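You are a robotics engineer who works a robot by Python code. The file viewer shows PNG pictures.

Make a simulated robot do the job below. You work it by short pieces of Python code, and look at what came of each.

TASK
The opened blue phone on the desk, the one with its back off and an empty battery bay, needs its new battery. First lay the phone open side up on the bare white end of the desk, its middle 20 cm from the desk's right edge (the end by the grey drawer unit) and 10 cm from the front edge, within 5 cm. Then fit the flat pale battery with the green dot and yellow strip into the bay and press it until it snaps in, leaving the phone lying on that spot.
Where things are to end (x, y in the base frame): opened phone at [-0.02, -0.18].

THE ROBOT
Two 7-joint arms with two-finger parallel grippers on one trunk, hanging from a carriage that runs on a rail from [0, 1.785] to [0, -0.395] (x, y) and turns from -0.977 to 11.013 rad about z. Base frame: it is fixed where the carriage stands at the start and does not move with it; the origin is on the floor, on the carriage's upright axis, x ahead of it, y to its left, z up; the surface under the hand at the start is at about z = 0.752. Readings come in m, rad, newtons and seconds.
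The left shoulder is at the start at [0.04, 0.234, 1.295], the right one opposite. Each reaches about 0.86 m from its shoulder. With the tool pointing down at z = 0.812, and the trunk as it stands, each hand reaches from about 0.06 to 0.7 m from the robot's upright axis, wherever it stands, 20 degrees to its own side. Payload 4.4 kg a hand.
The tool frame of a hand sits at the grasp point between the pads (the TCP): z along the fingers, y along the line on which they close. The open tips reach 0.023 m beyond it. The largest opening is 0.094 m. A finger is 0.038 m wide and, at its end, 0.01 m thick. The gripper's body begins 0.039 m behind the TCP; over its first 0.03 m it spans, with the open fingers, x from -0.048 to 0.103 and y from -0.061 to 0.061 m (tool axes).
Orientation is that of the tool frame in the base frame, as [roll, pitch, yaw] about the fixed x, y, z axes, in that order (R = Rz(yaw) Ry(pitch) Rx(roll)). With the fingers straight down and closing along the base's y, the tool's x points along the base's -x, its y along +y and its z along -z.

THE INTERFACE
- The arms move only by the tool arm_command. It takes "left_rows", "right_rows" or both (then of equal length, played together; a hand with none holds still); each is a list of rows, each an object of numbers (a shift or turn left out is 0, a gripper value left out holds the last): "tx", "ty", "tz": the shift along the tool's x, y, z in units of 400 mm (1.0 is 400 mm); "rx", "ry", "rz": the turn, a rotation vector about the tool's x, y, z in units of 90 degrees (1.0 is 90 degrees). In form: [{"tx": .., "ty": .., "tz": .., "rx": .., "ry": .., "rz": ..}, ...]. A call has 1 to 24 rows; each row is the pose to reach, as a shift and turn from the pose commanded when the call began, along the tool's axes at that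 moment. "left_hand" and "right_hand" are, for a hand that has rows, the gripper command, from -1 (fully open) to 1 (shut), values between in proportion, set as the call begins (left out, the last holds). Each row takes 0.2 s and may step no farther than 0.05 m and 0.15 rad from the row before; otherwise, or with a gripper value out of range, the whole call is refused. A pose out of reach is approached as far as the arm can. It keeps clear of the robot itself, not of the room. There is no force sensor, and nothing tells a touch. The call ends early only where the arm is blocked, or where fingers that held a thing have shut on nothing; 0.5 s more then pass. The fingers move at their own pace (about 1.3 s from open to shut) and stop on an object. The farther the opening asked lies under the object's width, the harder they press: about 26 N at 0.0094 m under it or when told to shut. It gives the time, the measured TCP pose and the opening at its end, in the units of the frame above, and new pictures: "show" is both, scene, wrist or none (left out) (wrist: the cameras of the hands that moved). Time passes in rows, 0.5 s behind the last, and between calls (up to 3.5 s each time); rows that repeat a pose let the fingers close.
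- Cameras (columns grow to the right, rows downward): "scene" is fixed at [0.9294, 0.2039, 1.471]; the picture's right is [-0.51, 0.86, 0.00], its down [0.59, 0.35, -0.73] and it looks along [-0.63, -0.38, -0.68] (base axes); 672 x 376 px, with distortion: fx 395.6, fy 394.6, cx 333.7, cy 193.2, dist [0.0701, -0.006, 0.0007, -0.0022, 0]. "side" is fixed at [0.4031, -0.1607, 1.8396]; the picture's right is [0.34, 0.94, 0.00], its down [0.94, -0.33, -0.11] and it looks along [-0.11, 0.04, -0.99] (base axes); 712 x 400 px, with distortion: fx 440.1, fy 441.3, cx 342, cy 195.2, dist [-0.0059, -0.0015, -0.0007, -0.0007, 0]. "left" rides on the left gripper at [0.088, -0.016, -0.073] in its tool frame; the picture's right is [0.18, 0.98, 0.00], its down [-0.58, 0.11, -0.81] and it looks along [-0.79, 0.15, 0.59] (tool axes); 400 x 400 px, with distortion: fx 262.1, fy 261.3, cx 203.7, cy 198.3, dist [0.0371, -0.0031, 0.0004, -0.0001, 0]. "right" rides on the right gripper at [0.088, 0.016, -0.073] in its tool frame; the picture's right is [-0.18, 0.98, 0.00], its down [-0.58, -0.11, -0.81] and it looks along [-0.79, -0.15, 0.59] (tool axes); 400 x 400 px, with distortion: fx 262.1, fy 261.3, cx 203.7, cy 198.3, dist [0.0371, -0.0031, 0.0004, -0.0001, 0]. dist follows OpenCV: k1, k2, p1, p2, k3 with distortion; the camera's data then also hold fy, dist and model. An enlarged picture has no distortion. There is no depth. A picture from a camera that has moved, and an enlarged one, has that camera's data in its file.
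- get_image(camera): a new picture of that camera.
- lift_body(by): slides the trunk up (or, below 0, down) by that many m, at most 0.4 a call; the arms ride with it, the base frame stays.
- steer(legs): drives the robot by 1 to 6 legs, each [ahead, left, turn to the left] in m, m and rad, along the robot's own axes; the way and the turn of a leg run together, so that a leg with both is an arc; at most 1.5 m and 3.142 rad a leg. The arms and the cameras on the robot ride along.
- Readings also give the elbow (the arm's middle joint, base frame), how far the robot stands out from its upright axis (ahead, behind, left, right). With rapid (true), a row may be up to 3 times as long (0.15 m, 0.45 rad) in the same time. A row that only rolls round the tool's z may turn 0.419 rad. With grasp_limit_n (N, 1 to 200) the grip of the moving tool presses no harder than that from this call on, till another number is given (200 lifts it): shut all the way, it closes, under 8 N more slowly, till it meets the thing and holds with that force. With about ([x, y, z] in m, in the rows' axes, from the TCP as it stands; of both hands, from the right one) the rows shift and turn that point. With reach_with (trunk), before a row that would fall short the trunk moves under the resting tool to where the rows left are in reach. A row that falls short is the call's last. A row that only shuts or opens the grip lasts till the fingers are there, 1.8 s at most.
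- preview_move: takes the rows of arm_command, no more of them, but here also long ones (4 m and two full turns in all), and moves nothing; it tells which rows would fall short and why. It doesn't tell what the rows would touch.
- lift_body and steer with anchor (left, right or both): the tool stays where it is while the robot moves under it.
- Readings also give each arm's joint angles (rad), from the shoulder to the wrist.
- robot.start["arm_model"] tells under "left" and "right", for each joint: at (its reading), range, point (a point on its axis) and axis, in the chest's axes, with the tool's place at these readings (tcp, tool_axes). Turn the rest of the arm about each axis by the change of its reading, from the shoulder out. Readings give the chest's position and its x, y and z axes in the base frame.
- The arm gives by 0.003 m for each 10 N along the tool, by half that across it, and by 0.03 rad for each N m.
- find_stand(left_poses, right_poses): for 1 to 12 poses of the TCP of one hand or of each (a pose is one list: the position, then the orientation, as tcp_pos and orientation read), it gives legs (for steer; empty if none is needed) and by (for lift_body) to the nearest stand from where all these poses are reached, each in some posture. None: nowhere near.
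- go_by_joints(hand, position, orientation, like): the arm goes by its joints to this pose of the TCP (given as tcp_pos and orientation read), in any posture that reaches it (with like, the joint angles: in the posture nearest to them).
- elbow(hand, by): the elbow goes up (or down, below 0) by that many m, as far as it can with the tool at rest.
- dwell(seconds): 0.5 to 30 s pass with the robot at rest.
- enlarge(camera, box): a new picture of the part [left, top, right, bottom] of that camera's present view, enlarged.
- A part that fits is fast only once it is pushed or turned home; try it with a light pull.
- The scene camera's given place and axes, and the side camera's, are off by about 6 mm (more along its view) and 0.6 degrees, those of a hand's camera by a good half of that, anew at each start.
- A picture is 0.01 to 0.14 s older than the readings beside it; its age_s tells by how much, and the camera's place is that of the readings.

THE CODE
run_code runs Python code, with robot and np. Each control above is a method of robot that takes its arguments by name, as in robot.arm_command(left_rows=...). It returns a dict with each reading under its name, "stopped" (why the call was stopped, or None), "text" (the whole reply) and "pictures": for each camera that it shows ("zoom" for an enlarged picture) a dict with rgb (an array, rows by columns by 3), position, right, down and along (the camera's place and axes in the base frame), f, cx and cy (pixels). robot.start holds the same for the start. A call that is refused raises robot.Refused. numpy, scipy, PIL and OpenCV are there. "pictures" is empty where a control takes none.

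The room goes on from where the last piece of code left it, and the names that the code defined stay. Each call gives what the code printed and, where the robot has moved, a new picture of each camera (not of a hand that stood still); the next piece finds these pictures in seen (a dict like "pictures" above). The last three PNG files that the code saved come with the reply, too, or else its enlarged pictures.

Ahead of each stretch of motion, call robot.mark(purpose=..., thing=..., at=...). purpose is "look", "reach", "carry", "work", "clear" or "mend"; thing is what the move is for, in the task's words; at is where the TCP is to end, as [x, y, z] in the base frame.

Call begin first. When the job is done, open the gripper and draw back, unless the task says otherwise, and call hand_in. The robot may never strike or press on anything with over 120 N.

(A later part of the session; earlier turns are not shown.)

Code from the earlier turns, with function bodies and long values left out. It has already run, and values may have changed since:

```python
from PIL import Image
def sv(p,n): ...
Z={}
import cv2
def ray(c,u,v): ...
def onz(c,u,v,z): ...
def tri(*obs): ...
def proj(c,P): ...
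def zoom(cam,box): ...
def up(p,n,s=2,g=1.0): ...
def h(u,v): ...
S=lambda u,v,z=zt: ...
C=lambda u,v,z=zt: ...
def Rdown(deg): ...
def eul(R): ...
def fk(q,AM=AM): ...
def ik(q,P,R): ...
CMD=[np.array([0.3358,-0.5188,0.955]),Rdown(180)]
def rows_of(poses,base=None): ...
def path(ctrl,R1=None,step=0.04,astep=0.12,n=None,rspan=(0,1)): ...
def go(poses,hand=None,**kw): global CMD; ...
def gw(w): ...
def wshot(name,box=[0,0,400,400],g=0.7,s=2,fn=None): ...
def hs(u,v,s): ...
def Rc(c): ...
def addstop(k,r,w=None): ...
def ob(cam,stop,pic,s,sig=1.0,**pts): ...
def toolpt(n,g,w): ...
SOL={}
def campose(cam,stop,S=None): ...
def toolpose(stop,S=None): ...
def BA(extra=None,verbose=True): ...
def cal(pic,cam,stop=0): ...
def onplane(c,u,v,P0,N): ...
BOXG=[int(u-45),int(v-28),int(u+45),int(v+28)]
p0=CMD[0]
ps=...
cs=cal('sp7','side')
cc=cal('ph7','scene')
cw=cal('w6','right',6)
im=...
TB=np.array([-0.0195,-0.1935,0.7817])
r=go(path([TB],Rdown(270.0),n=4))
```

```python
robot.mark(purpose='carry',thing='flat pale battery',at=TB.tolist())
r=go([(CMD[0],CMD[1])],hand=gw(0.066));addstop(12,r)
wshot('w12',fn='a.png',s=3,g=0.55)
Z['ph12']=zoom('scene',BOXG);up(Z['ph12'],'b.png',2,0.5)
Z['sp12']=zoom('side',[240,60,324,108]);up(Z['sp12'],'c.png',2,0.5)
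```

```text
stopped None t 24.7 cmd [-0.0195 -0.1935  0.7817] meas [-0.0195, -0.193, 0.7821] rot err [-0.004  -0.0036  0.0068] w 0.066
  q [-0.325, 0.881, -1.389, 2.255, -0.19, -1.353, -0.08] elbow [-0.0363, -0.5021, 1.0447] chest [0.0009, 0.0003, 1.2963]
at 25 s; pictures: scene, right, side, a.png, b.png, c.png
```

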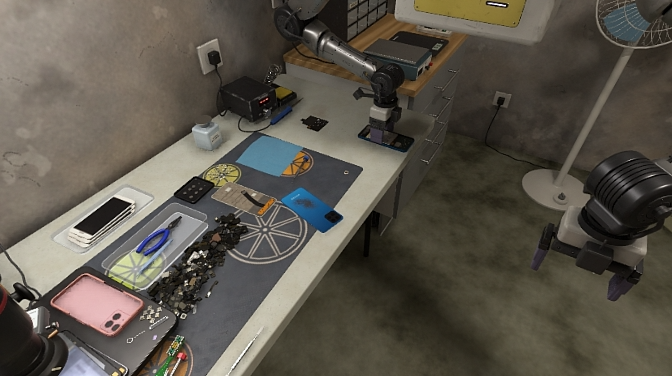

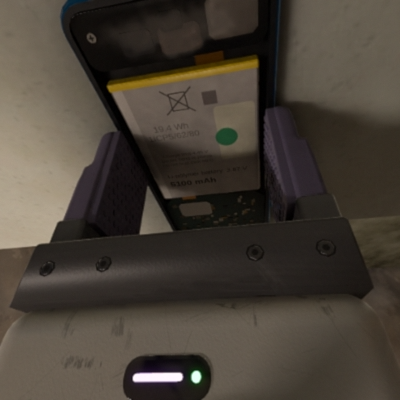

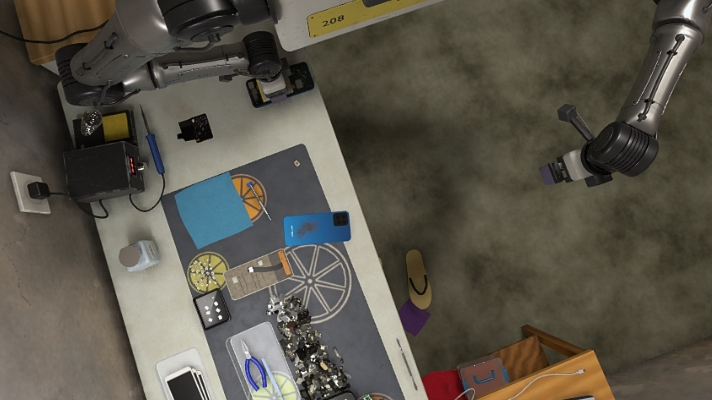

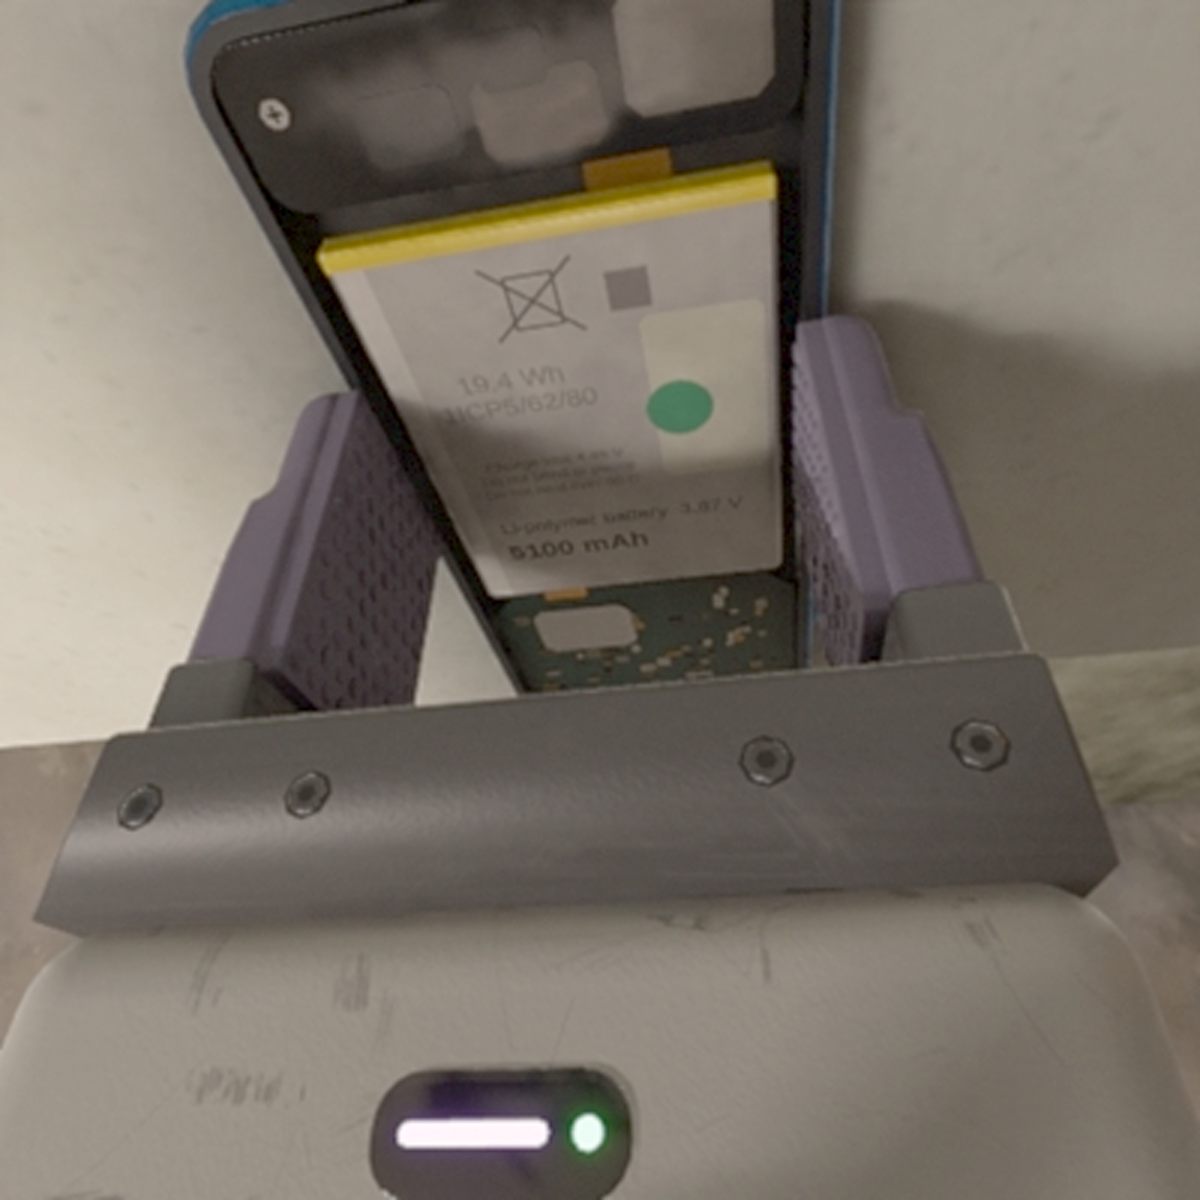

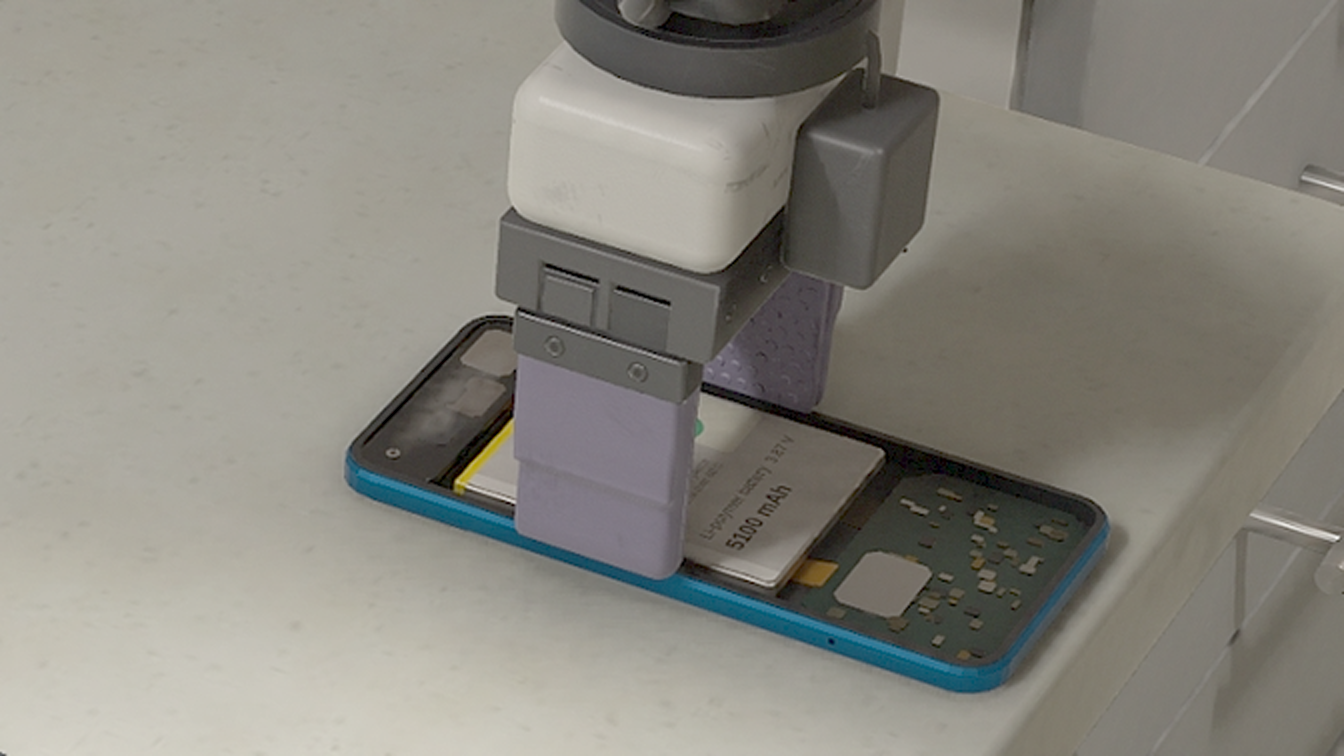

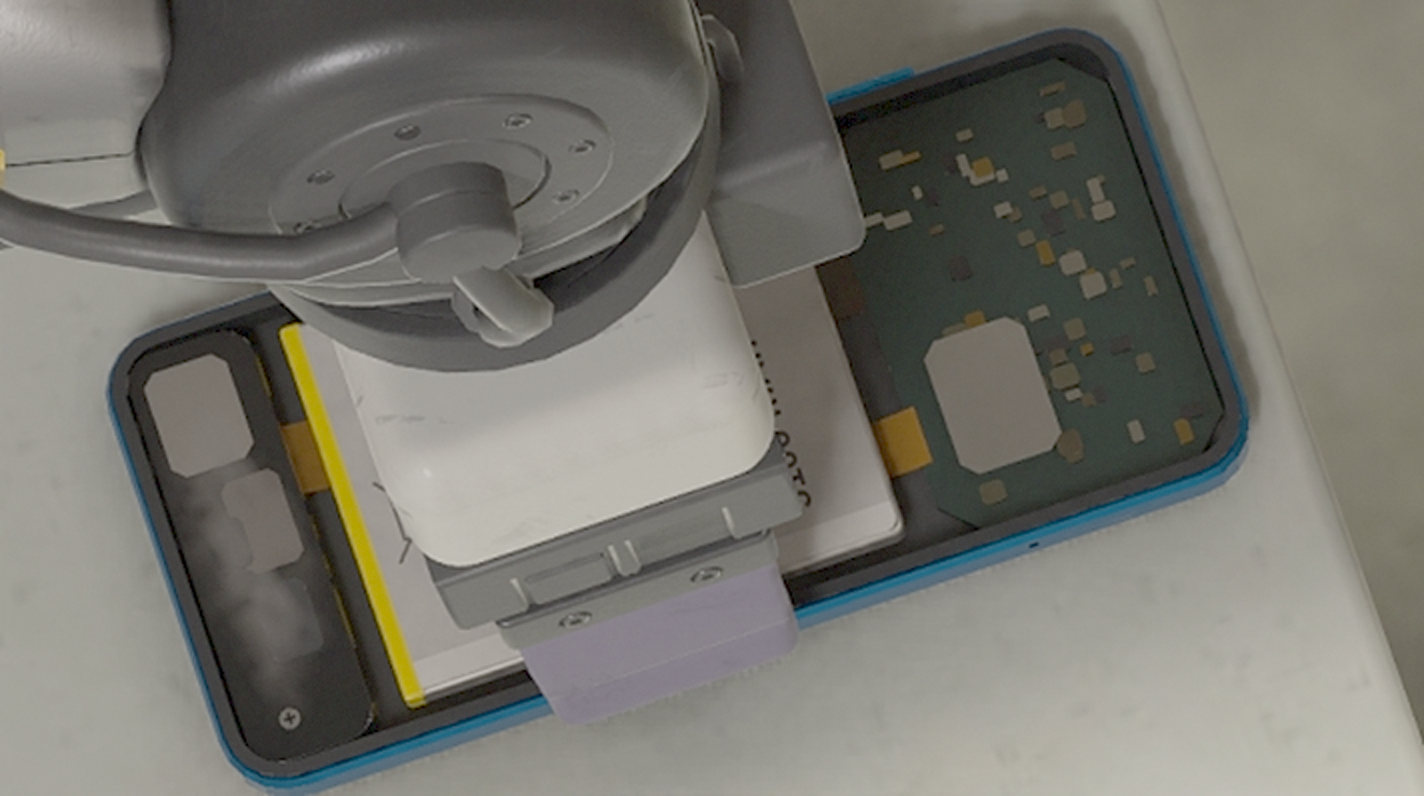

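```python
ob('right',12,'w12',3,0.5,Nscrew=(274,114),Nchip=(586,627),Pbc2=(780,567),Pbc3=(494,598),Py1=(333,277),Py2=(773,197),Pdot=(680,406),Psq=(628,288),Pxx=(534,300))
ob('scene',12,'ph12',2,1.3,Pbc2=(885,449),Pbc3=(777,586),Py1=(464,484))
ob('side',12,'sp12',2,1.3,Pbc3=(903,526),Py1=(421,695),Py2=(298,324))
BA(verbose=False)
for k in('Pbc2','Pbc3','Py1','Py2','Ng2'):print(k,SOL[k])
print('tool',toolpose(12)[0])
cc=cal('scene_bat','scene')
t=onz(cc,*hs(368,473,2),0.7557);print(t,[ (z,(2*proj(cc,[t[0],t[1],z])+.5).round(1)) for z in(0.752,0.7515,0.751,0.7505)])
Z['hz12']=zoom('scene',[366,128,406,152]);up(Z['hz12'],'a.png',2,0.5)
```

```text
cost 39.851637041648026 n 386 [(('right', 0, 'Fmm'), array([ 0.3, -2.4]))]
Pbc2 [-0.0506 -0.1538  0.7579]
Pbc3 [ 0.0103 -0.1532  0.7578]
Py1 [ 0.0107 -0.2303  0.7577]
Py2 [-0.0504 -0.2306  0.7571]
Ng2 [-0.0201 -0.2254  0.7523]
tool [-0.0199 -0.1936  0.7818]
[ 0.2854 -0.2621  0.7557] [(0.752, array([369.2, 492.3])), (0.7515, array([369.4, 494.9])), (0.751, array([369.5, 497.5])), (0.7505, array([369.7, 500.1]))]
at 25 s; pictures: a.png
```

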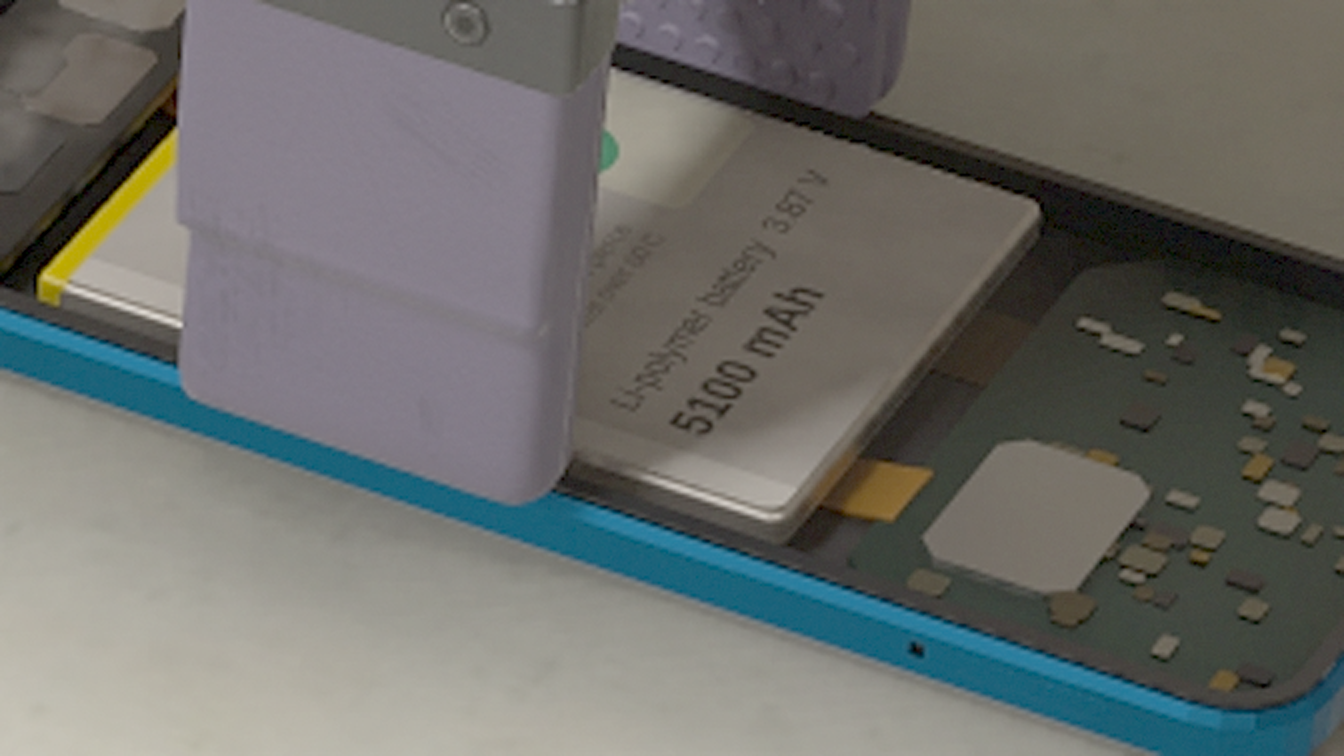

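```python
PX=np.array([-0.0197,-0.1935,0.0]);Rv=Rdown(270)
robot.mark(purpose='work',thing='flat pale battery',at=[-0.0197,-0.1935,0.7795])
zs=[0.786,0.788,0.788,0.787,0.785,0.783,0.781,0.779,0.777,0.775,0.7737]
r=go([(PX+[0,0,z],Rv) for z in zs],hand=gw(0.02));addstop(13,r)
wshot('w13',fn='a.png',s=3,g=0.55)
Z['hz13']=zoom('scene',[366,128,406,152]);up(Z['hz13'],'b.png',2,0.5)
Z['ph13']=zoom('scene',BOXG)
Z['sp13']=zoom('side',[240,60,324,108]);up(Z['sp13'],'c.png',2,0.5)
```

```text
stopped None t 27.4 cmd [-0.0197 -0.1935  0.7737] meas [-0.0207, -0.1945, 0.7797] rot err [-0.      0.0006  0.0038] w 0.0208
  q [-0.325, 0.878, -1.386, 2.248, -0.187, -1.342, -0.082] elbow [-0.0403, -0.5022, 1.043] chest [0.0001, 0.0, 1.2954]
at 27 s; pictures: scene, right, side, a.png, b.png, c.png
```

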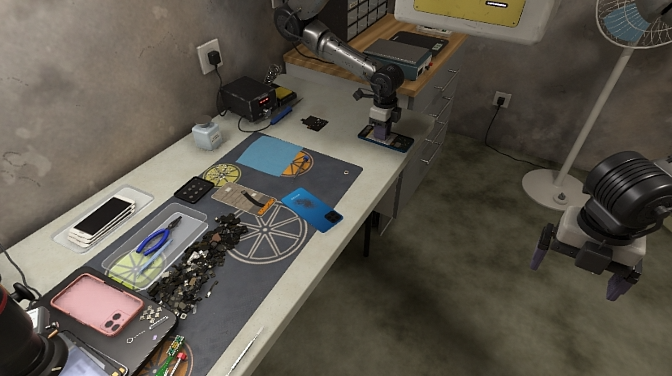

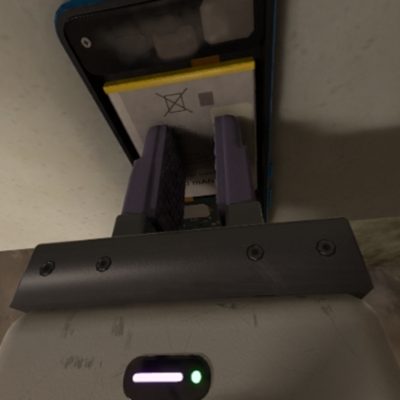

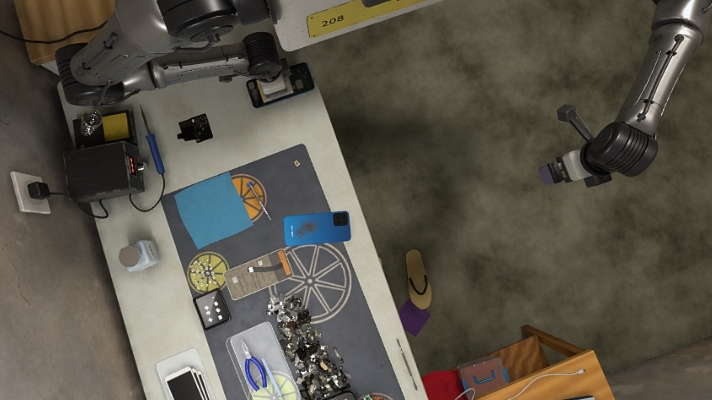

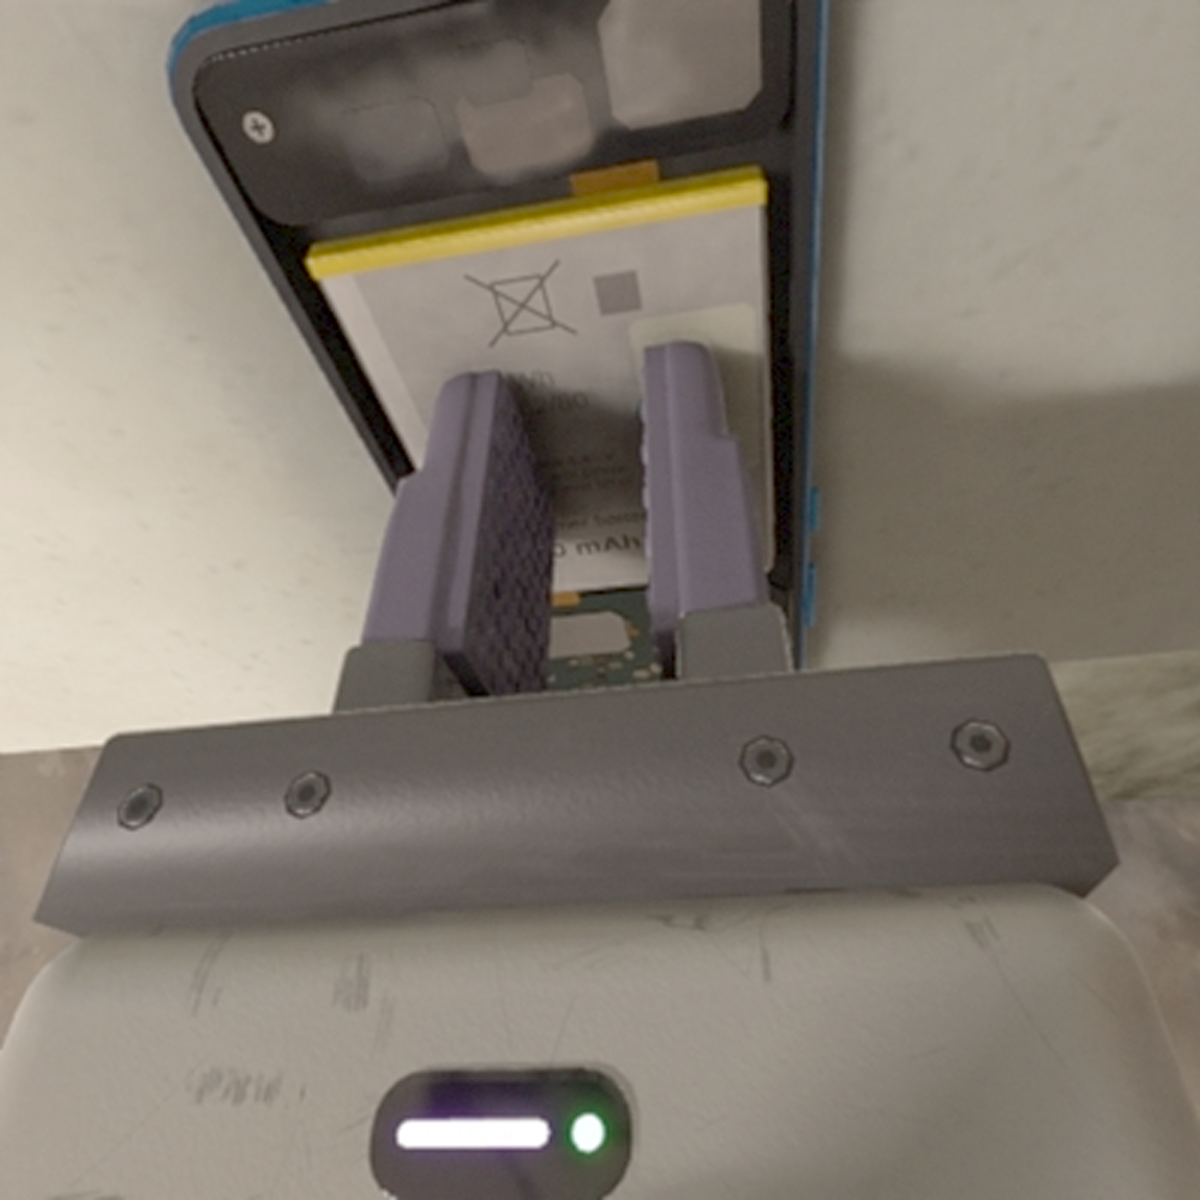

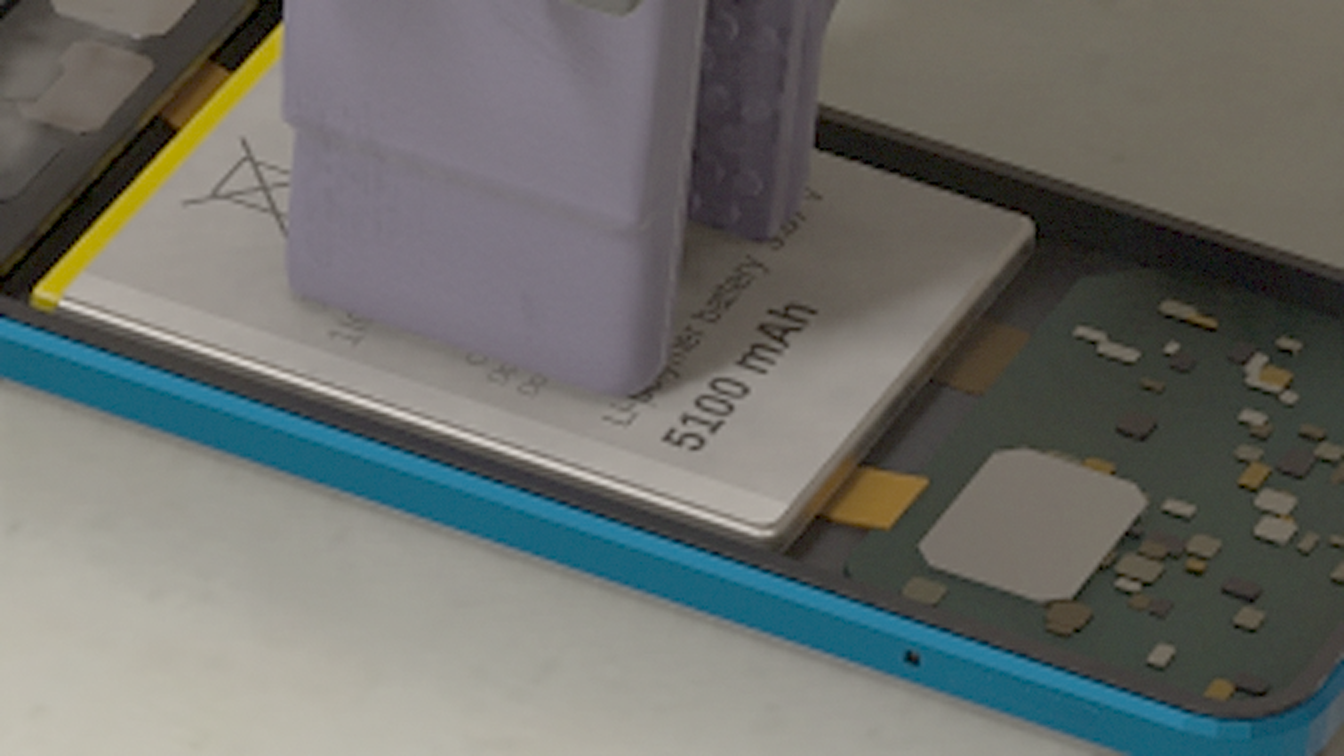

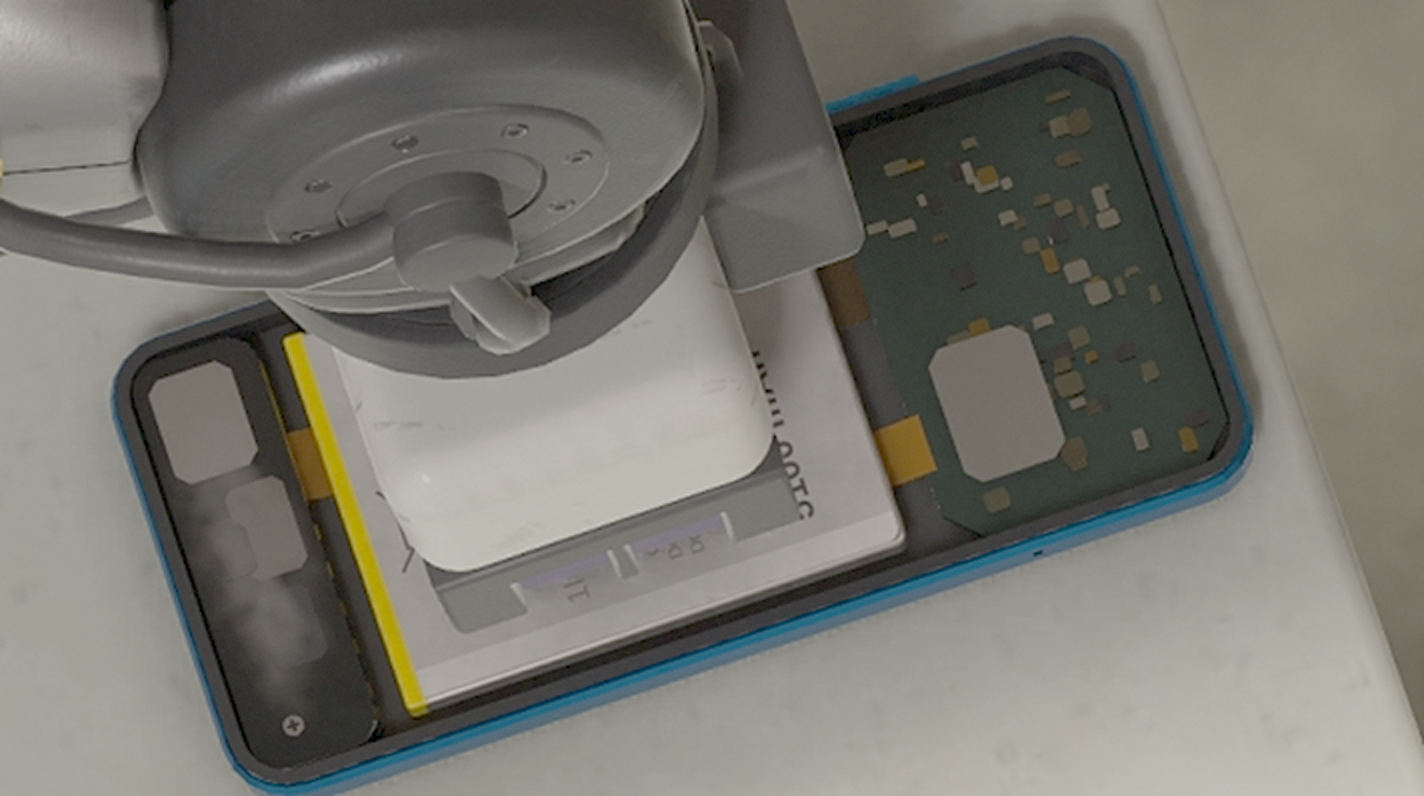

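```python
def track(a,b,s,uv,hw):
    A=cv2.cvtColor(Z[a]['rgb'],cv2.COLOR_RGB2GRAY).astype(np.float32);Bm=cv2.cvtColor(Z[b]['rgb'],cv2.COLOR_RGB2GRAY).astype(np.float32)
    k=4;A=cv2.resize(np.sqrt(A),None,fx=k,fy=k,interpolation=cv2.INTER_CUBIC);Bm=cv2.resize(np.sqrt(Bm),None,fx=k,fy=k,interpolation=cv2.INTER_CUBIC)
    A-=cv2.GaussianBlur(A,(0,0),14);Bm-=cv2.GaussianBlur(Bm,(0,0),14)
    u,v=[int(x*k/s) for x in uv];w=int(hw*k/s);m=int(30*k/s)
    x0,y0=max(0,u-w-m),max(0,v-w-m)
    R=cv2.matchTemplate(Bm[y0:v+w+m,x0:u+w+m],A[v-w:v+w,u-w:u+w],cv2.TM_CCOEFF_NORMED);_,sc,_,l=cv2.minMaxLoc(R)
    return np.array([l[0]+x0-(u-w),l[1]+y0-(v-w)])*s/k,round(sc,2)
def moved(a,b,uvs,uvp,hw=(45,22)):
    d1,s1=track('hz'+a,'hz'+b,2,uvs,hw[0]);d2,s2=track('sp'+a,'sp'+b,2,uvp,hw[1])
    c1,c2=cal('hz'+a,'scene'),cal('sp'+a,'side')
    x0=tri((c1,*h(*uvs)),(c2,*h(*uvp)))[0];x1=tri((c1,*h(*(uvs+d1))),(c2,*h(*(uvp+d2))))[0]
    return d1,s1,d2,s2,x0,(x1-x0)*1000
print('phone',moved('12','13',(1037,516),(993,395),(130,85)))
print('batt',moved('12','13',(783,510),(896,524),(22,14)))
print('text',track('hz12','hz13',2,(760,350),55))
c1=cal('hz12','scene');print('px per mm down',2*(proj(c1,[-0.01,-0.165,0.757])-proj(c1,[-0.01,-0.165,0.758])))
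```

```text
phone (array([-4. ,  8.5]), 0.93, array([4.5, 8. ]), 0.96, array([-0.006 , -0.1339,  0.7547]), array([ 1.4192,  0.2355, -0.026 ]))
batt (array([-8. , 16.5]), 0.97, array([ 2., 11.]), 0.98, array([ 0.0092, -0.1541,  0.7574]), array([ 1.2434, -0.2018, -1.2497]))
text (array([-7. , 16.5]), 0.93)
px per mm down [-0.9412  8.4561]
at 27 s; pictures: none, as the robot has not moved
```

```python
robot.mark(purpose='work',thing='flat pale battery',at=[-0.0197,-0.1935,0.7795])
r=go([(PX+[0,0,z],Rv) for z in (0.772,0.770)]);addstop(14,r)
Z['hz14']=zoom('scene',[366,128,406,152]);up(Z['hz14'],'b.png',2,0.5)
Z['sp14']=zoom('side',[240,60,324,108])
print('phone',moved('12','14',(1037,516),(993,395),(130,85)))
print('batt',moved('12','14',(783,510),(896,524),(22,14)))
print('text',track('hz12','hz14',2,(760,350),55),'yellow',track('hz12','hz14',2,(62,275),22),track('hz12','hz13',2,(62,275),22),'speaker',track('hz12','hz14',2,(95,80),60))
```

```text
stopped None t 28.1 cmd [-0.0197 -0.1935  0.77  ] meas [-0.0207, -0.1945, 0.7796] rot err [0.002  0.0006 0.0038] w 0.0208
  q [-0.326, 0.878, -1.386, 2.248, -0.187, -1.34, -0.082] elbow [-0.0403, -0.5022, 1.043] chest [0.0002, -0.0001, 1.2955]
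phone (array([-4. ,  8.5]), 0.92, array([4.5, 8. ]), 0.96, array([-0.006 , -0.1339,  0.7547]), array([ 1.4192,  0.2355, -0.026 ]))
batt (array([-8. , 16.5]), 0.97, array([ 2.5, 10.5]), 0.98, array([ 0.0092, -0.1541,  0.7574]), array([ 1.2296, -0.1513, -1.2313]))
text (array([-7. , 16.5]), 0.95) yellow (array([-6.5, 15.5]), 0.93) (array([-6.5, 15. ]), 0.92) speaker (array([-3.5,  7.5]), 0.89)
at 28 s; pictures: scene, side, b.png
```

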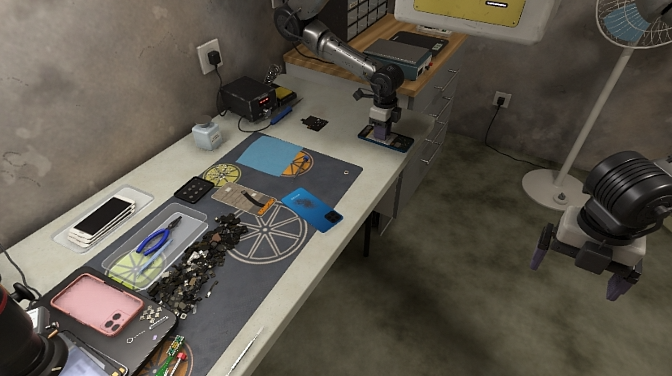

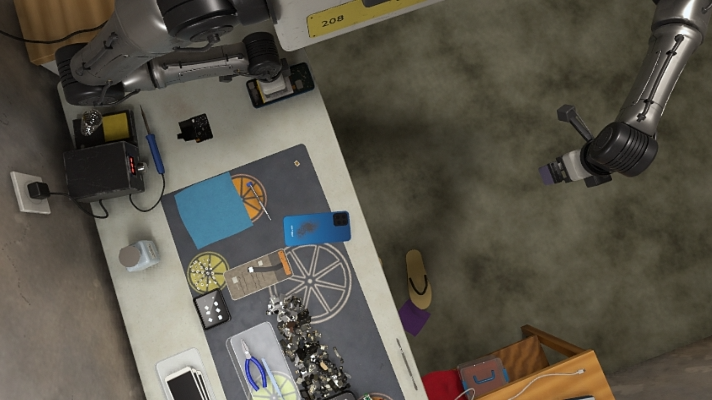

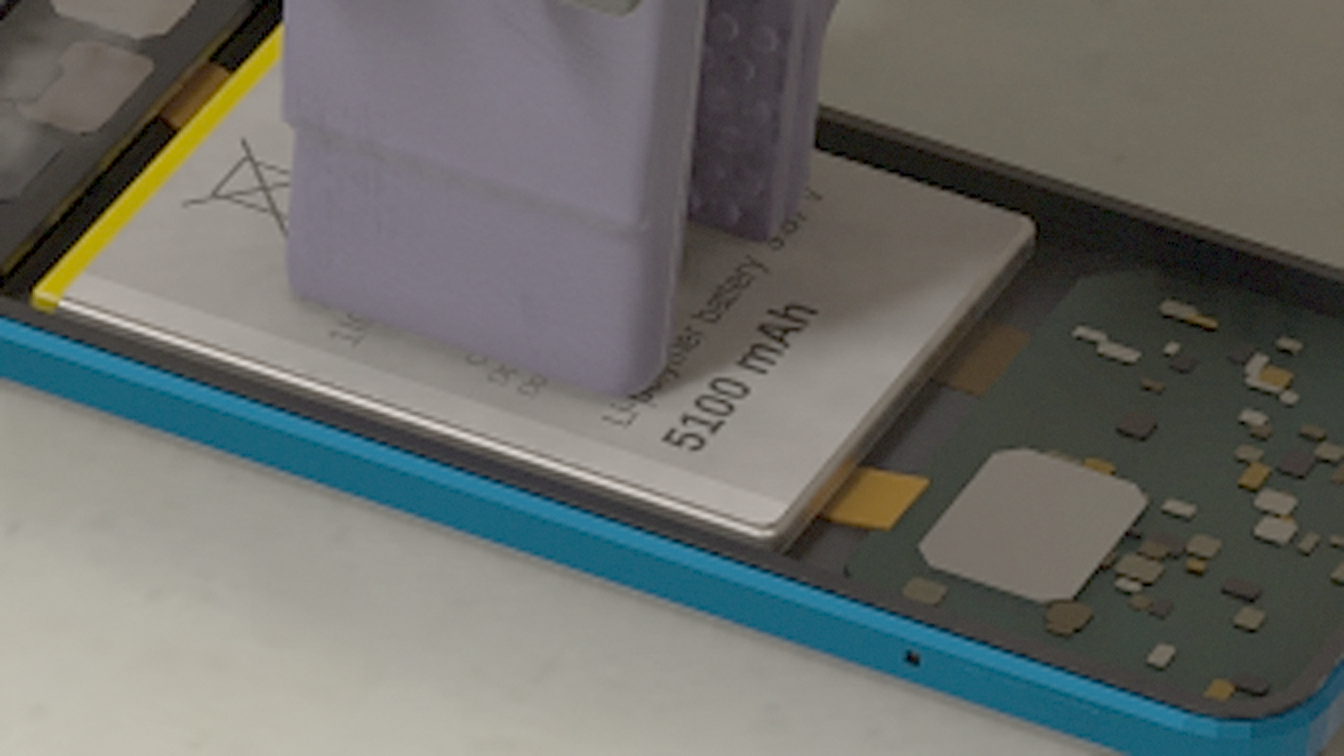

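```python
robot.mark(purpose='clear',thing='flat pale battery',at=[-0.0197,-0.1935,0.792])
r=go([(PX+[0,0,z],Rv) for z in (0.775,0.782,0.792)]);addstop(15,r)
Z['hz15']=zoom('scene',[366,128,406,152]);up(Z['hz15'],'b.png',2,0.5)
Z['sp15']=zoom('side',[240,60,324,108]);up(Z['sp15'],'c.png',2,0.5)
wshot('w15',fn='a.png',s=3,g=0.55)
print('phone',moved('12','15',(1037,516),(993,395),(130,85)))
print('batt',moved('12','15',(783,510),(896,524),(22,14)))
print('text',track('hz12','hz15',2,(760,350),55),'yellow',track('hz12','hz15',2,(62,275),22),'speaker',track('hz12','hz15',2,(95,80),60))
```

```text
stopped None t 29.1 cmd [-0.0197 -0.1935  0.792 ] meas [-0.0192, -0.1928, 0.792] rot err [0.002  0.0006 0.0058] w 0.0206
  q [-0.333, 0.892, -1.386, 2.29, -0.19, -1.37, -0.086] elbow [-0.0375, -0.5056, 1.0469] chest [-0.0, -0.0013, 1.2954]
phone (array([-3.5,  8.5]), 0.92, array([4.5, 7.5]), 0.95, array([-0.006 , -0.1339,  0.7547]), array([ 1.3288,  0.2578, -0.0736]))
batt (array([-8., 16.]), 0.96, array([ 2.5, 10.5]), 0.98, array([ 0.0092, -0.1541,  0.7574]), array([ 1.256 , -0.1494, -1.1555]))
text (array([-6.5, 16. ]), 0.91) yellow (array([-6., 14.]), 0.93) speaker (array([-3.5,  7. ]), 0.86)
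at 29 s; pictures: scene, right, side, b.png, c.png, a.png
```

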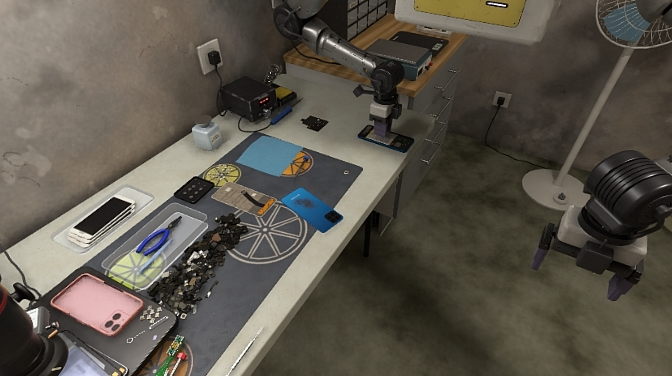

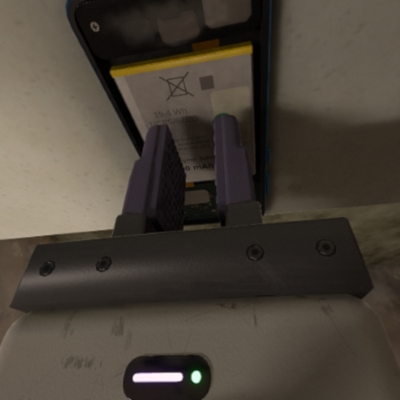

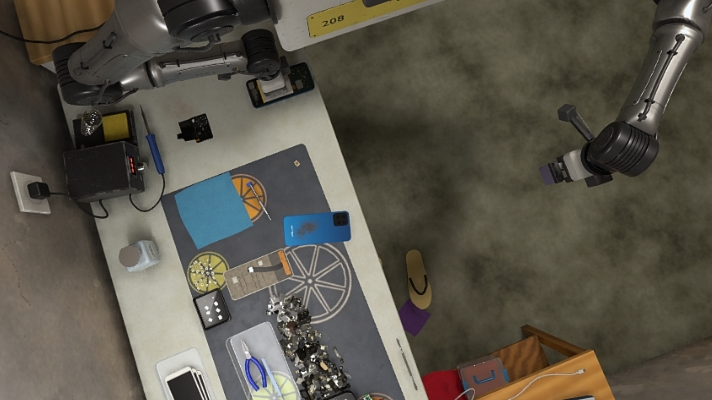

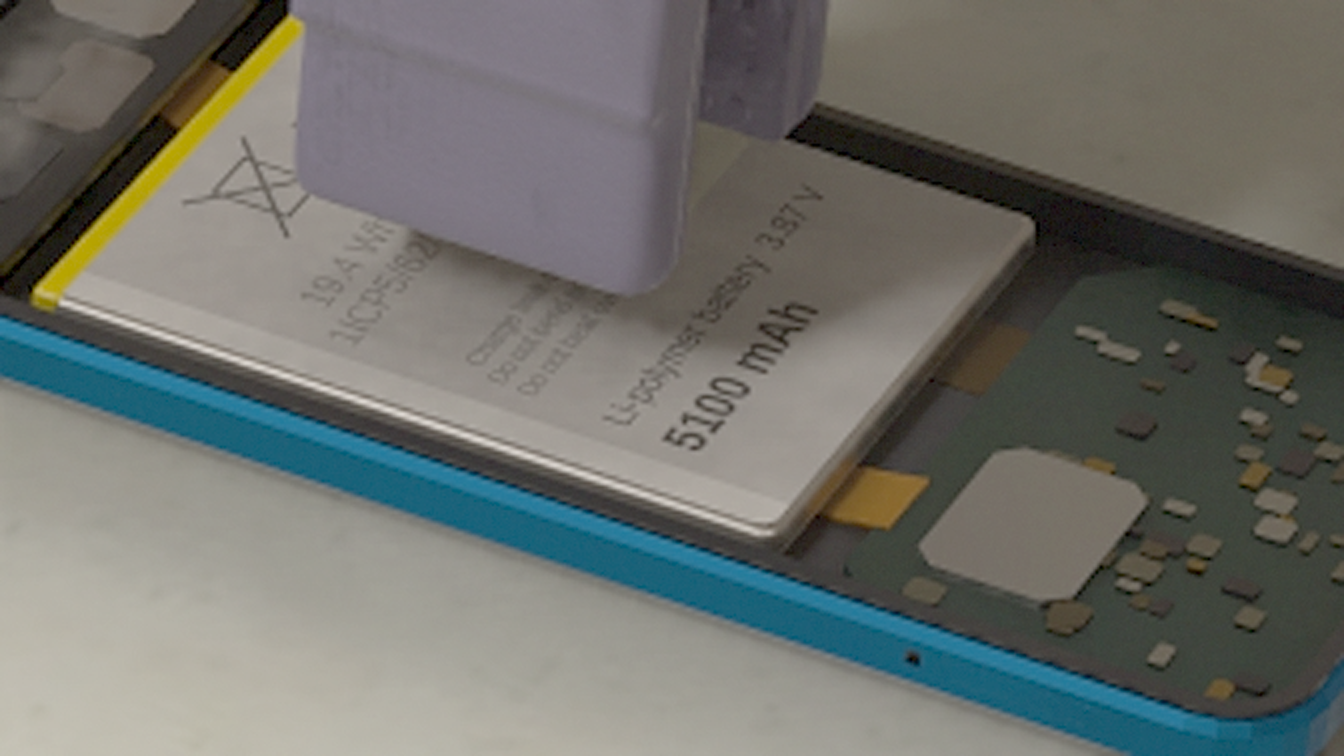

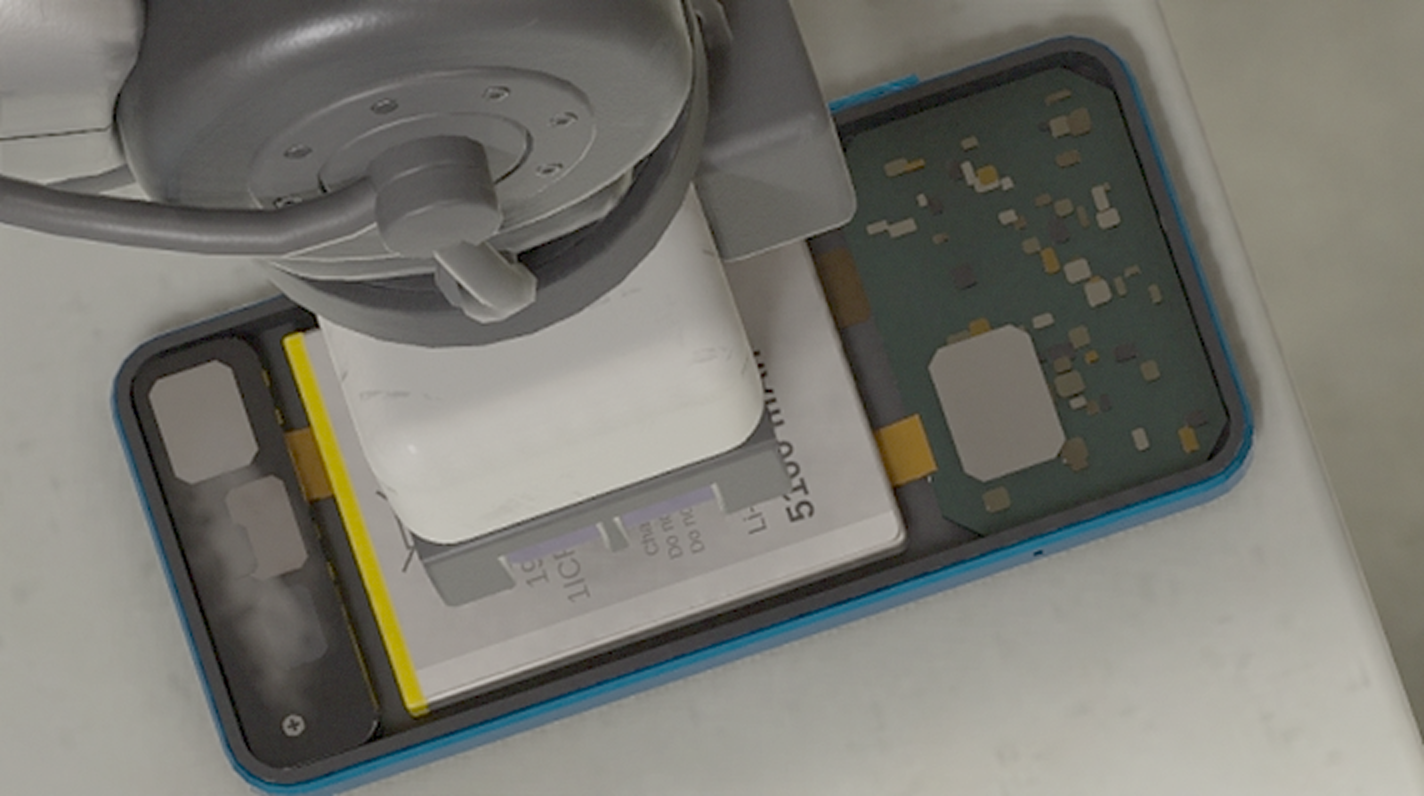

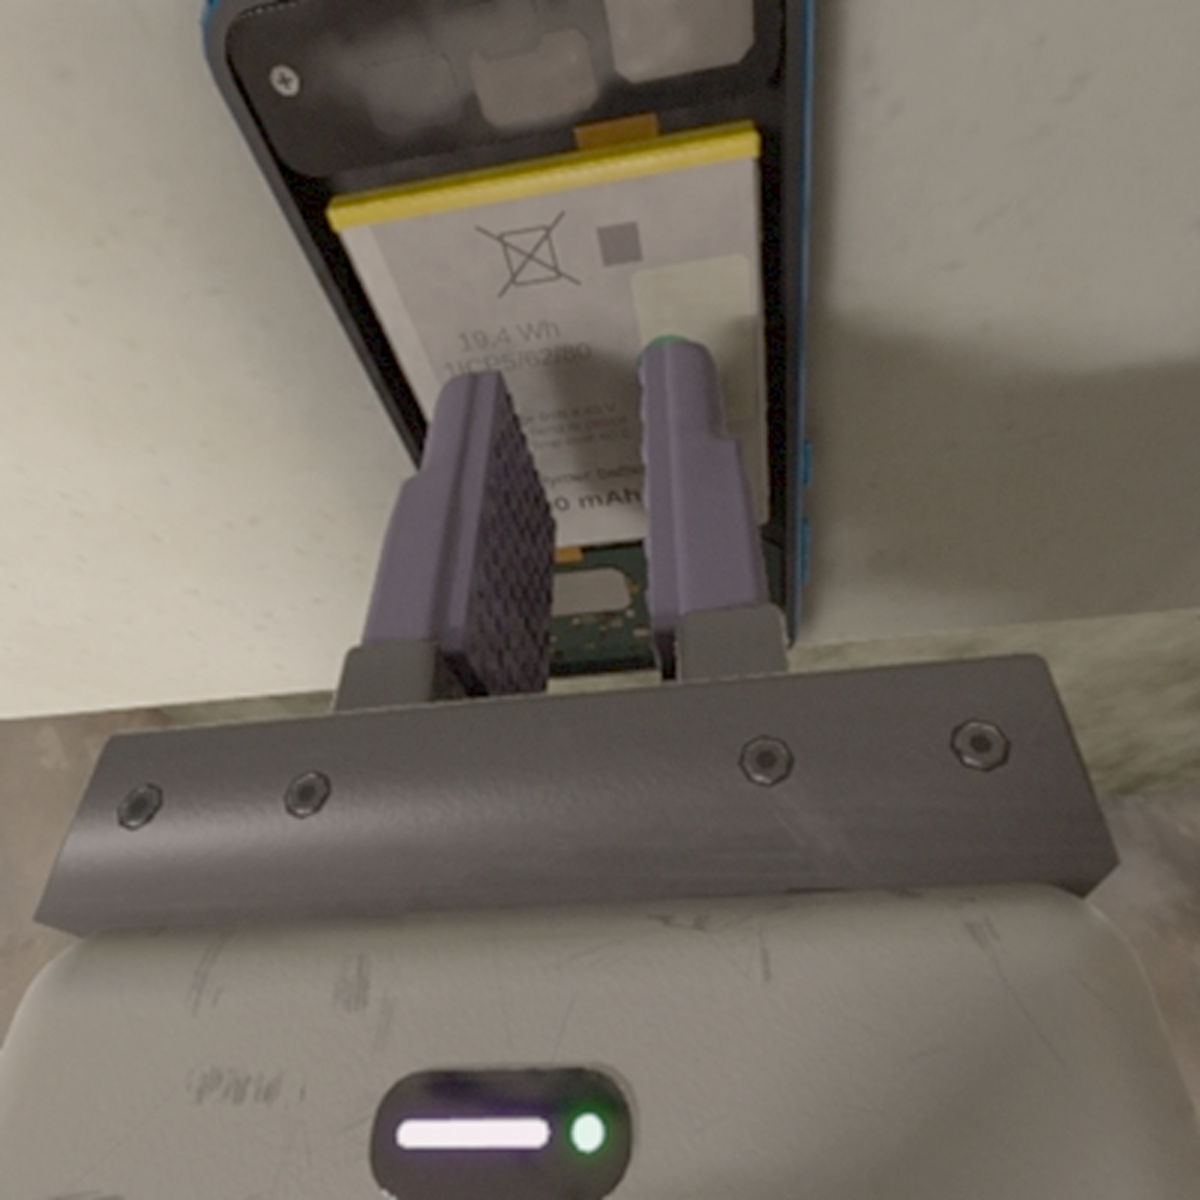

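```python
E=[0.15,-0.26,0.90]
ps=path([[PX[0],PX[1],0.85],E],n=8)
pv=robot.preview_move(right_rows=rows_of(ps));print(pv['text'])
if 'every row' in pv['text']:
    robot.mark(purpose='clear',thing='opened blue phone',at=E)
    r=go(ps,hand=-1)
Z['hz16']=zoom('scene',[366,128,406,152])
Z['ph16']=zoom('scene',BOXG);up(Z['ph16'],'b.png',2,0.6)
Z['sp16']=zoom('side',[240,60,324,108]);up(Z['sp16'],'c.png',2,0.6)
print('phone',moved('12','16',(1037,516),(993,395),(130,85)))
print('batt',moved('12','16',(783,510),(896,524),(22,14)))
cs=cal('sp16','side');print('phone middle',onz(cs,*h(682,412),0.758),'front edge',onz(cs,*h(1300,400),0.75),'right edge',onz(cal('scene_goal','scene'),420,127,0.75))
```

```text
right hand would fall short: row 4, 5, 6, 7, 8 (row 4: joint 4 at its end (1 is at the shoulder); short by 0.023 m and 0.0 rad; the last pose is in reach with the trunk moved by 0.05 m; with reach_with the robot looks for a place from which the rows are in reach)
phone (array([-3.5,  8.5]), 0.92, array([4.5, 7.5]), 0.95, array([-0.006 , -0.1339,  0.7547]), array([ 1.3288,  0.2578, -0.0736]))
batt (array([-8., 16.]), 0.96, array([ 2.5, 10.5]), 0.98, array([ 0.0092, -0.1541,  0.7574]), array([ 1.256 , -0.1494, -1.1555]))
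phone middle [-0.0178 -0.1796  0.758 ] front edge [ 0.0085 -0.0896  0.75  ] right edge [-0.2141 -0.215   0.75  ]
at 29 s; pictures: scene, side, b.png, c.png
```

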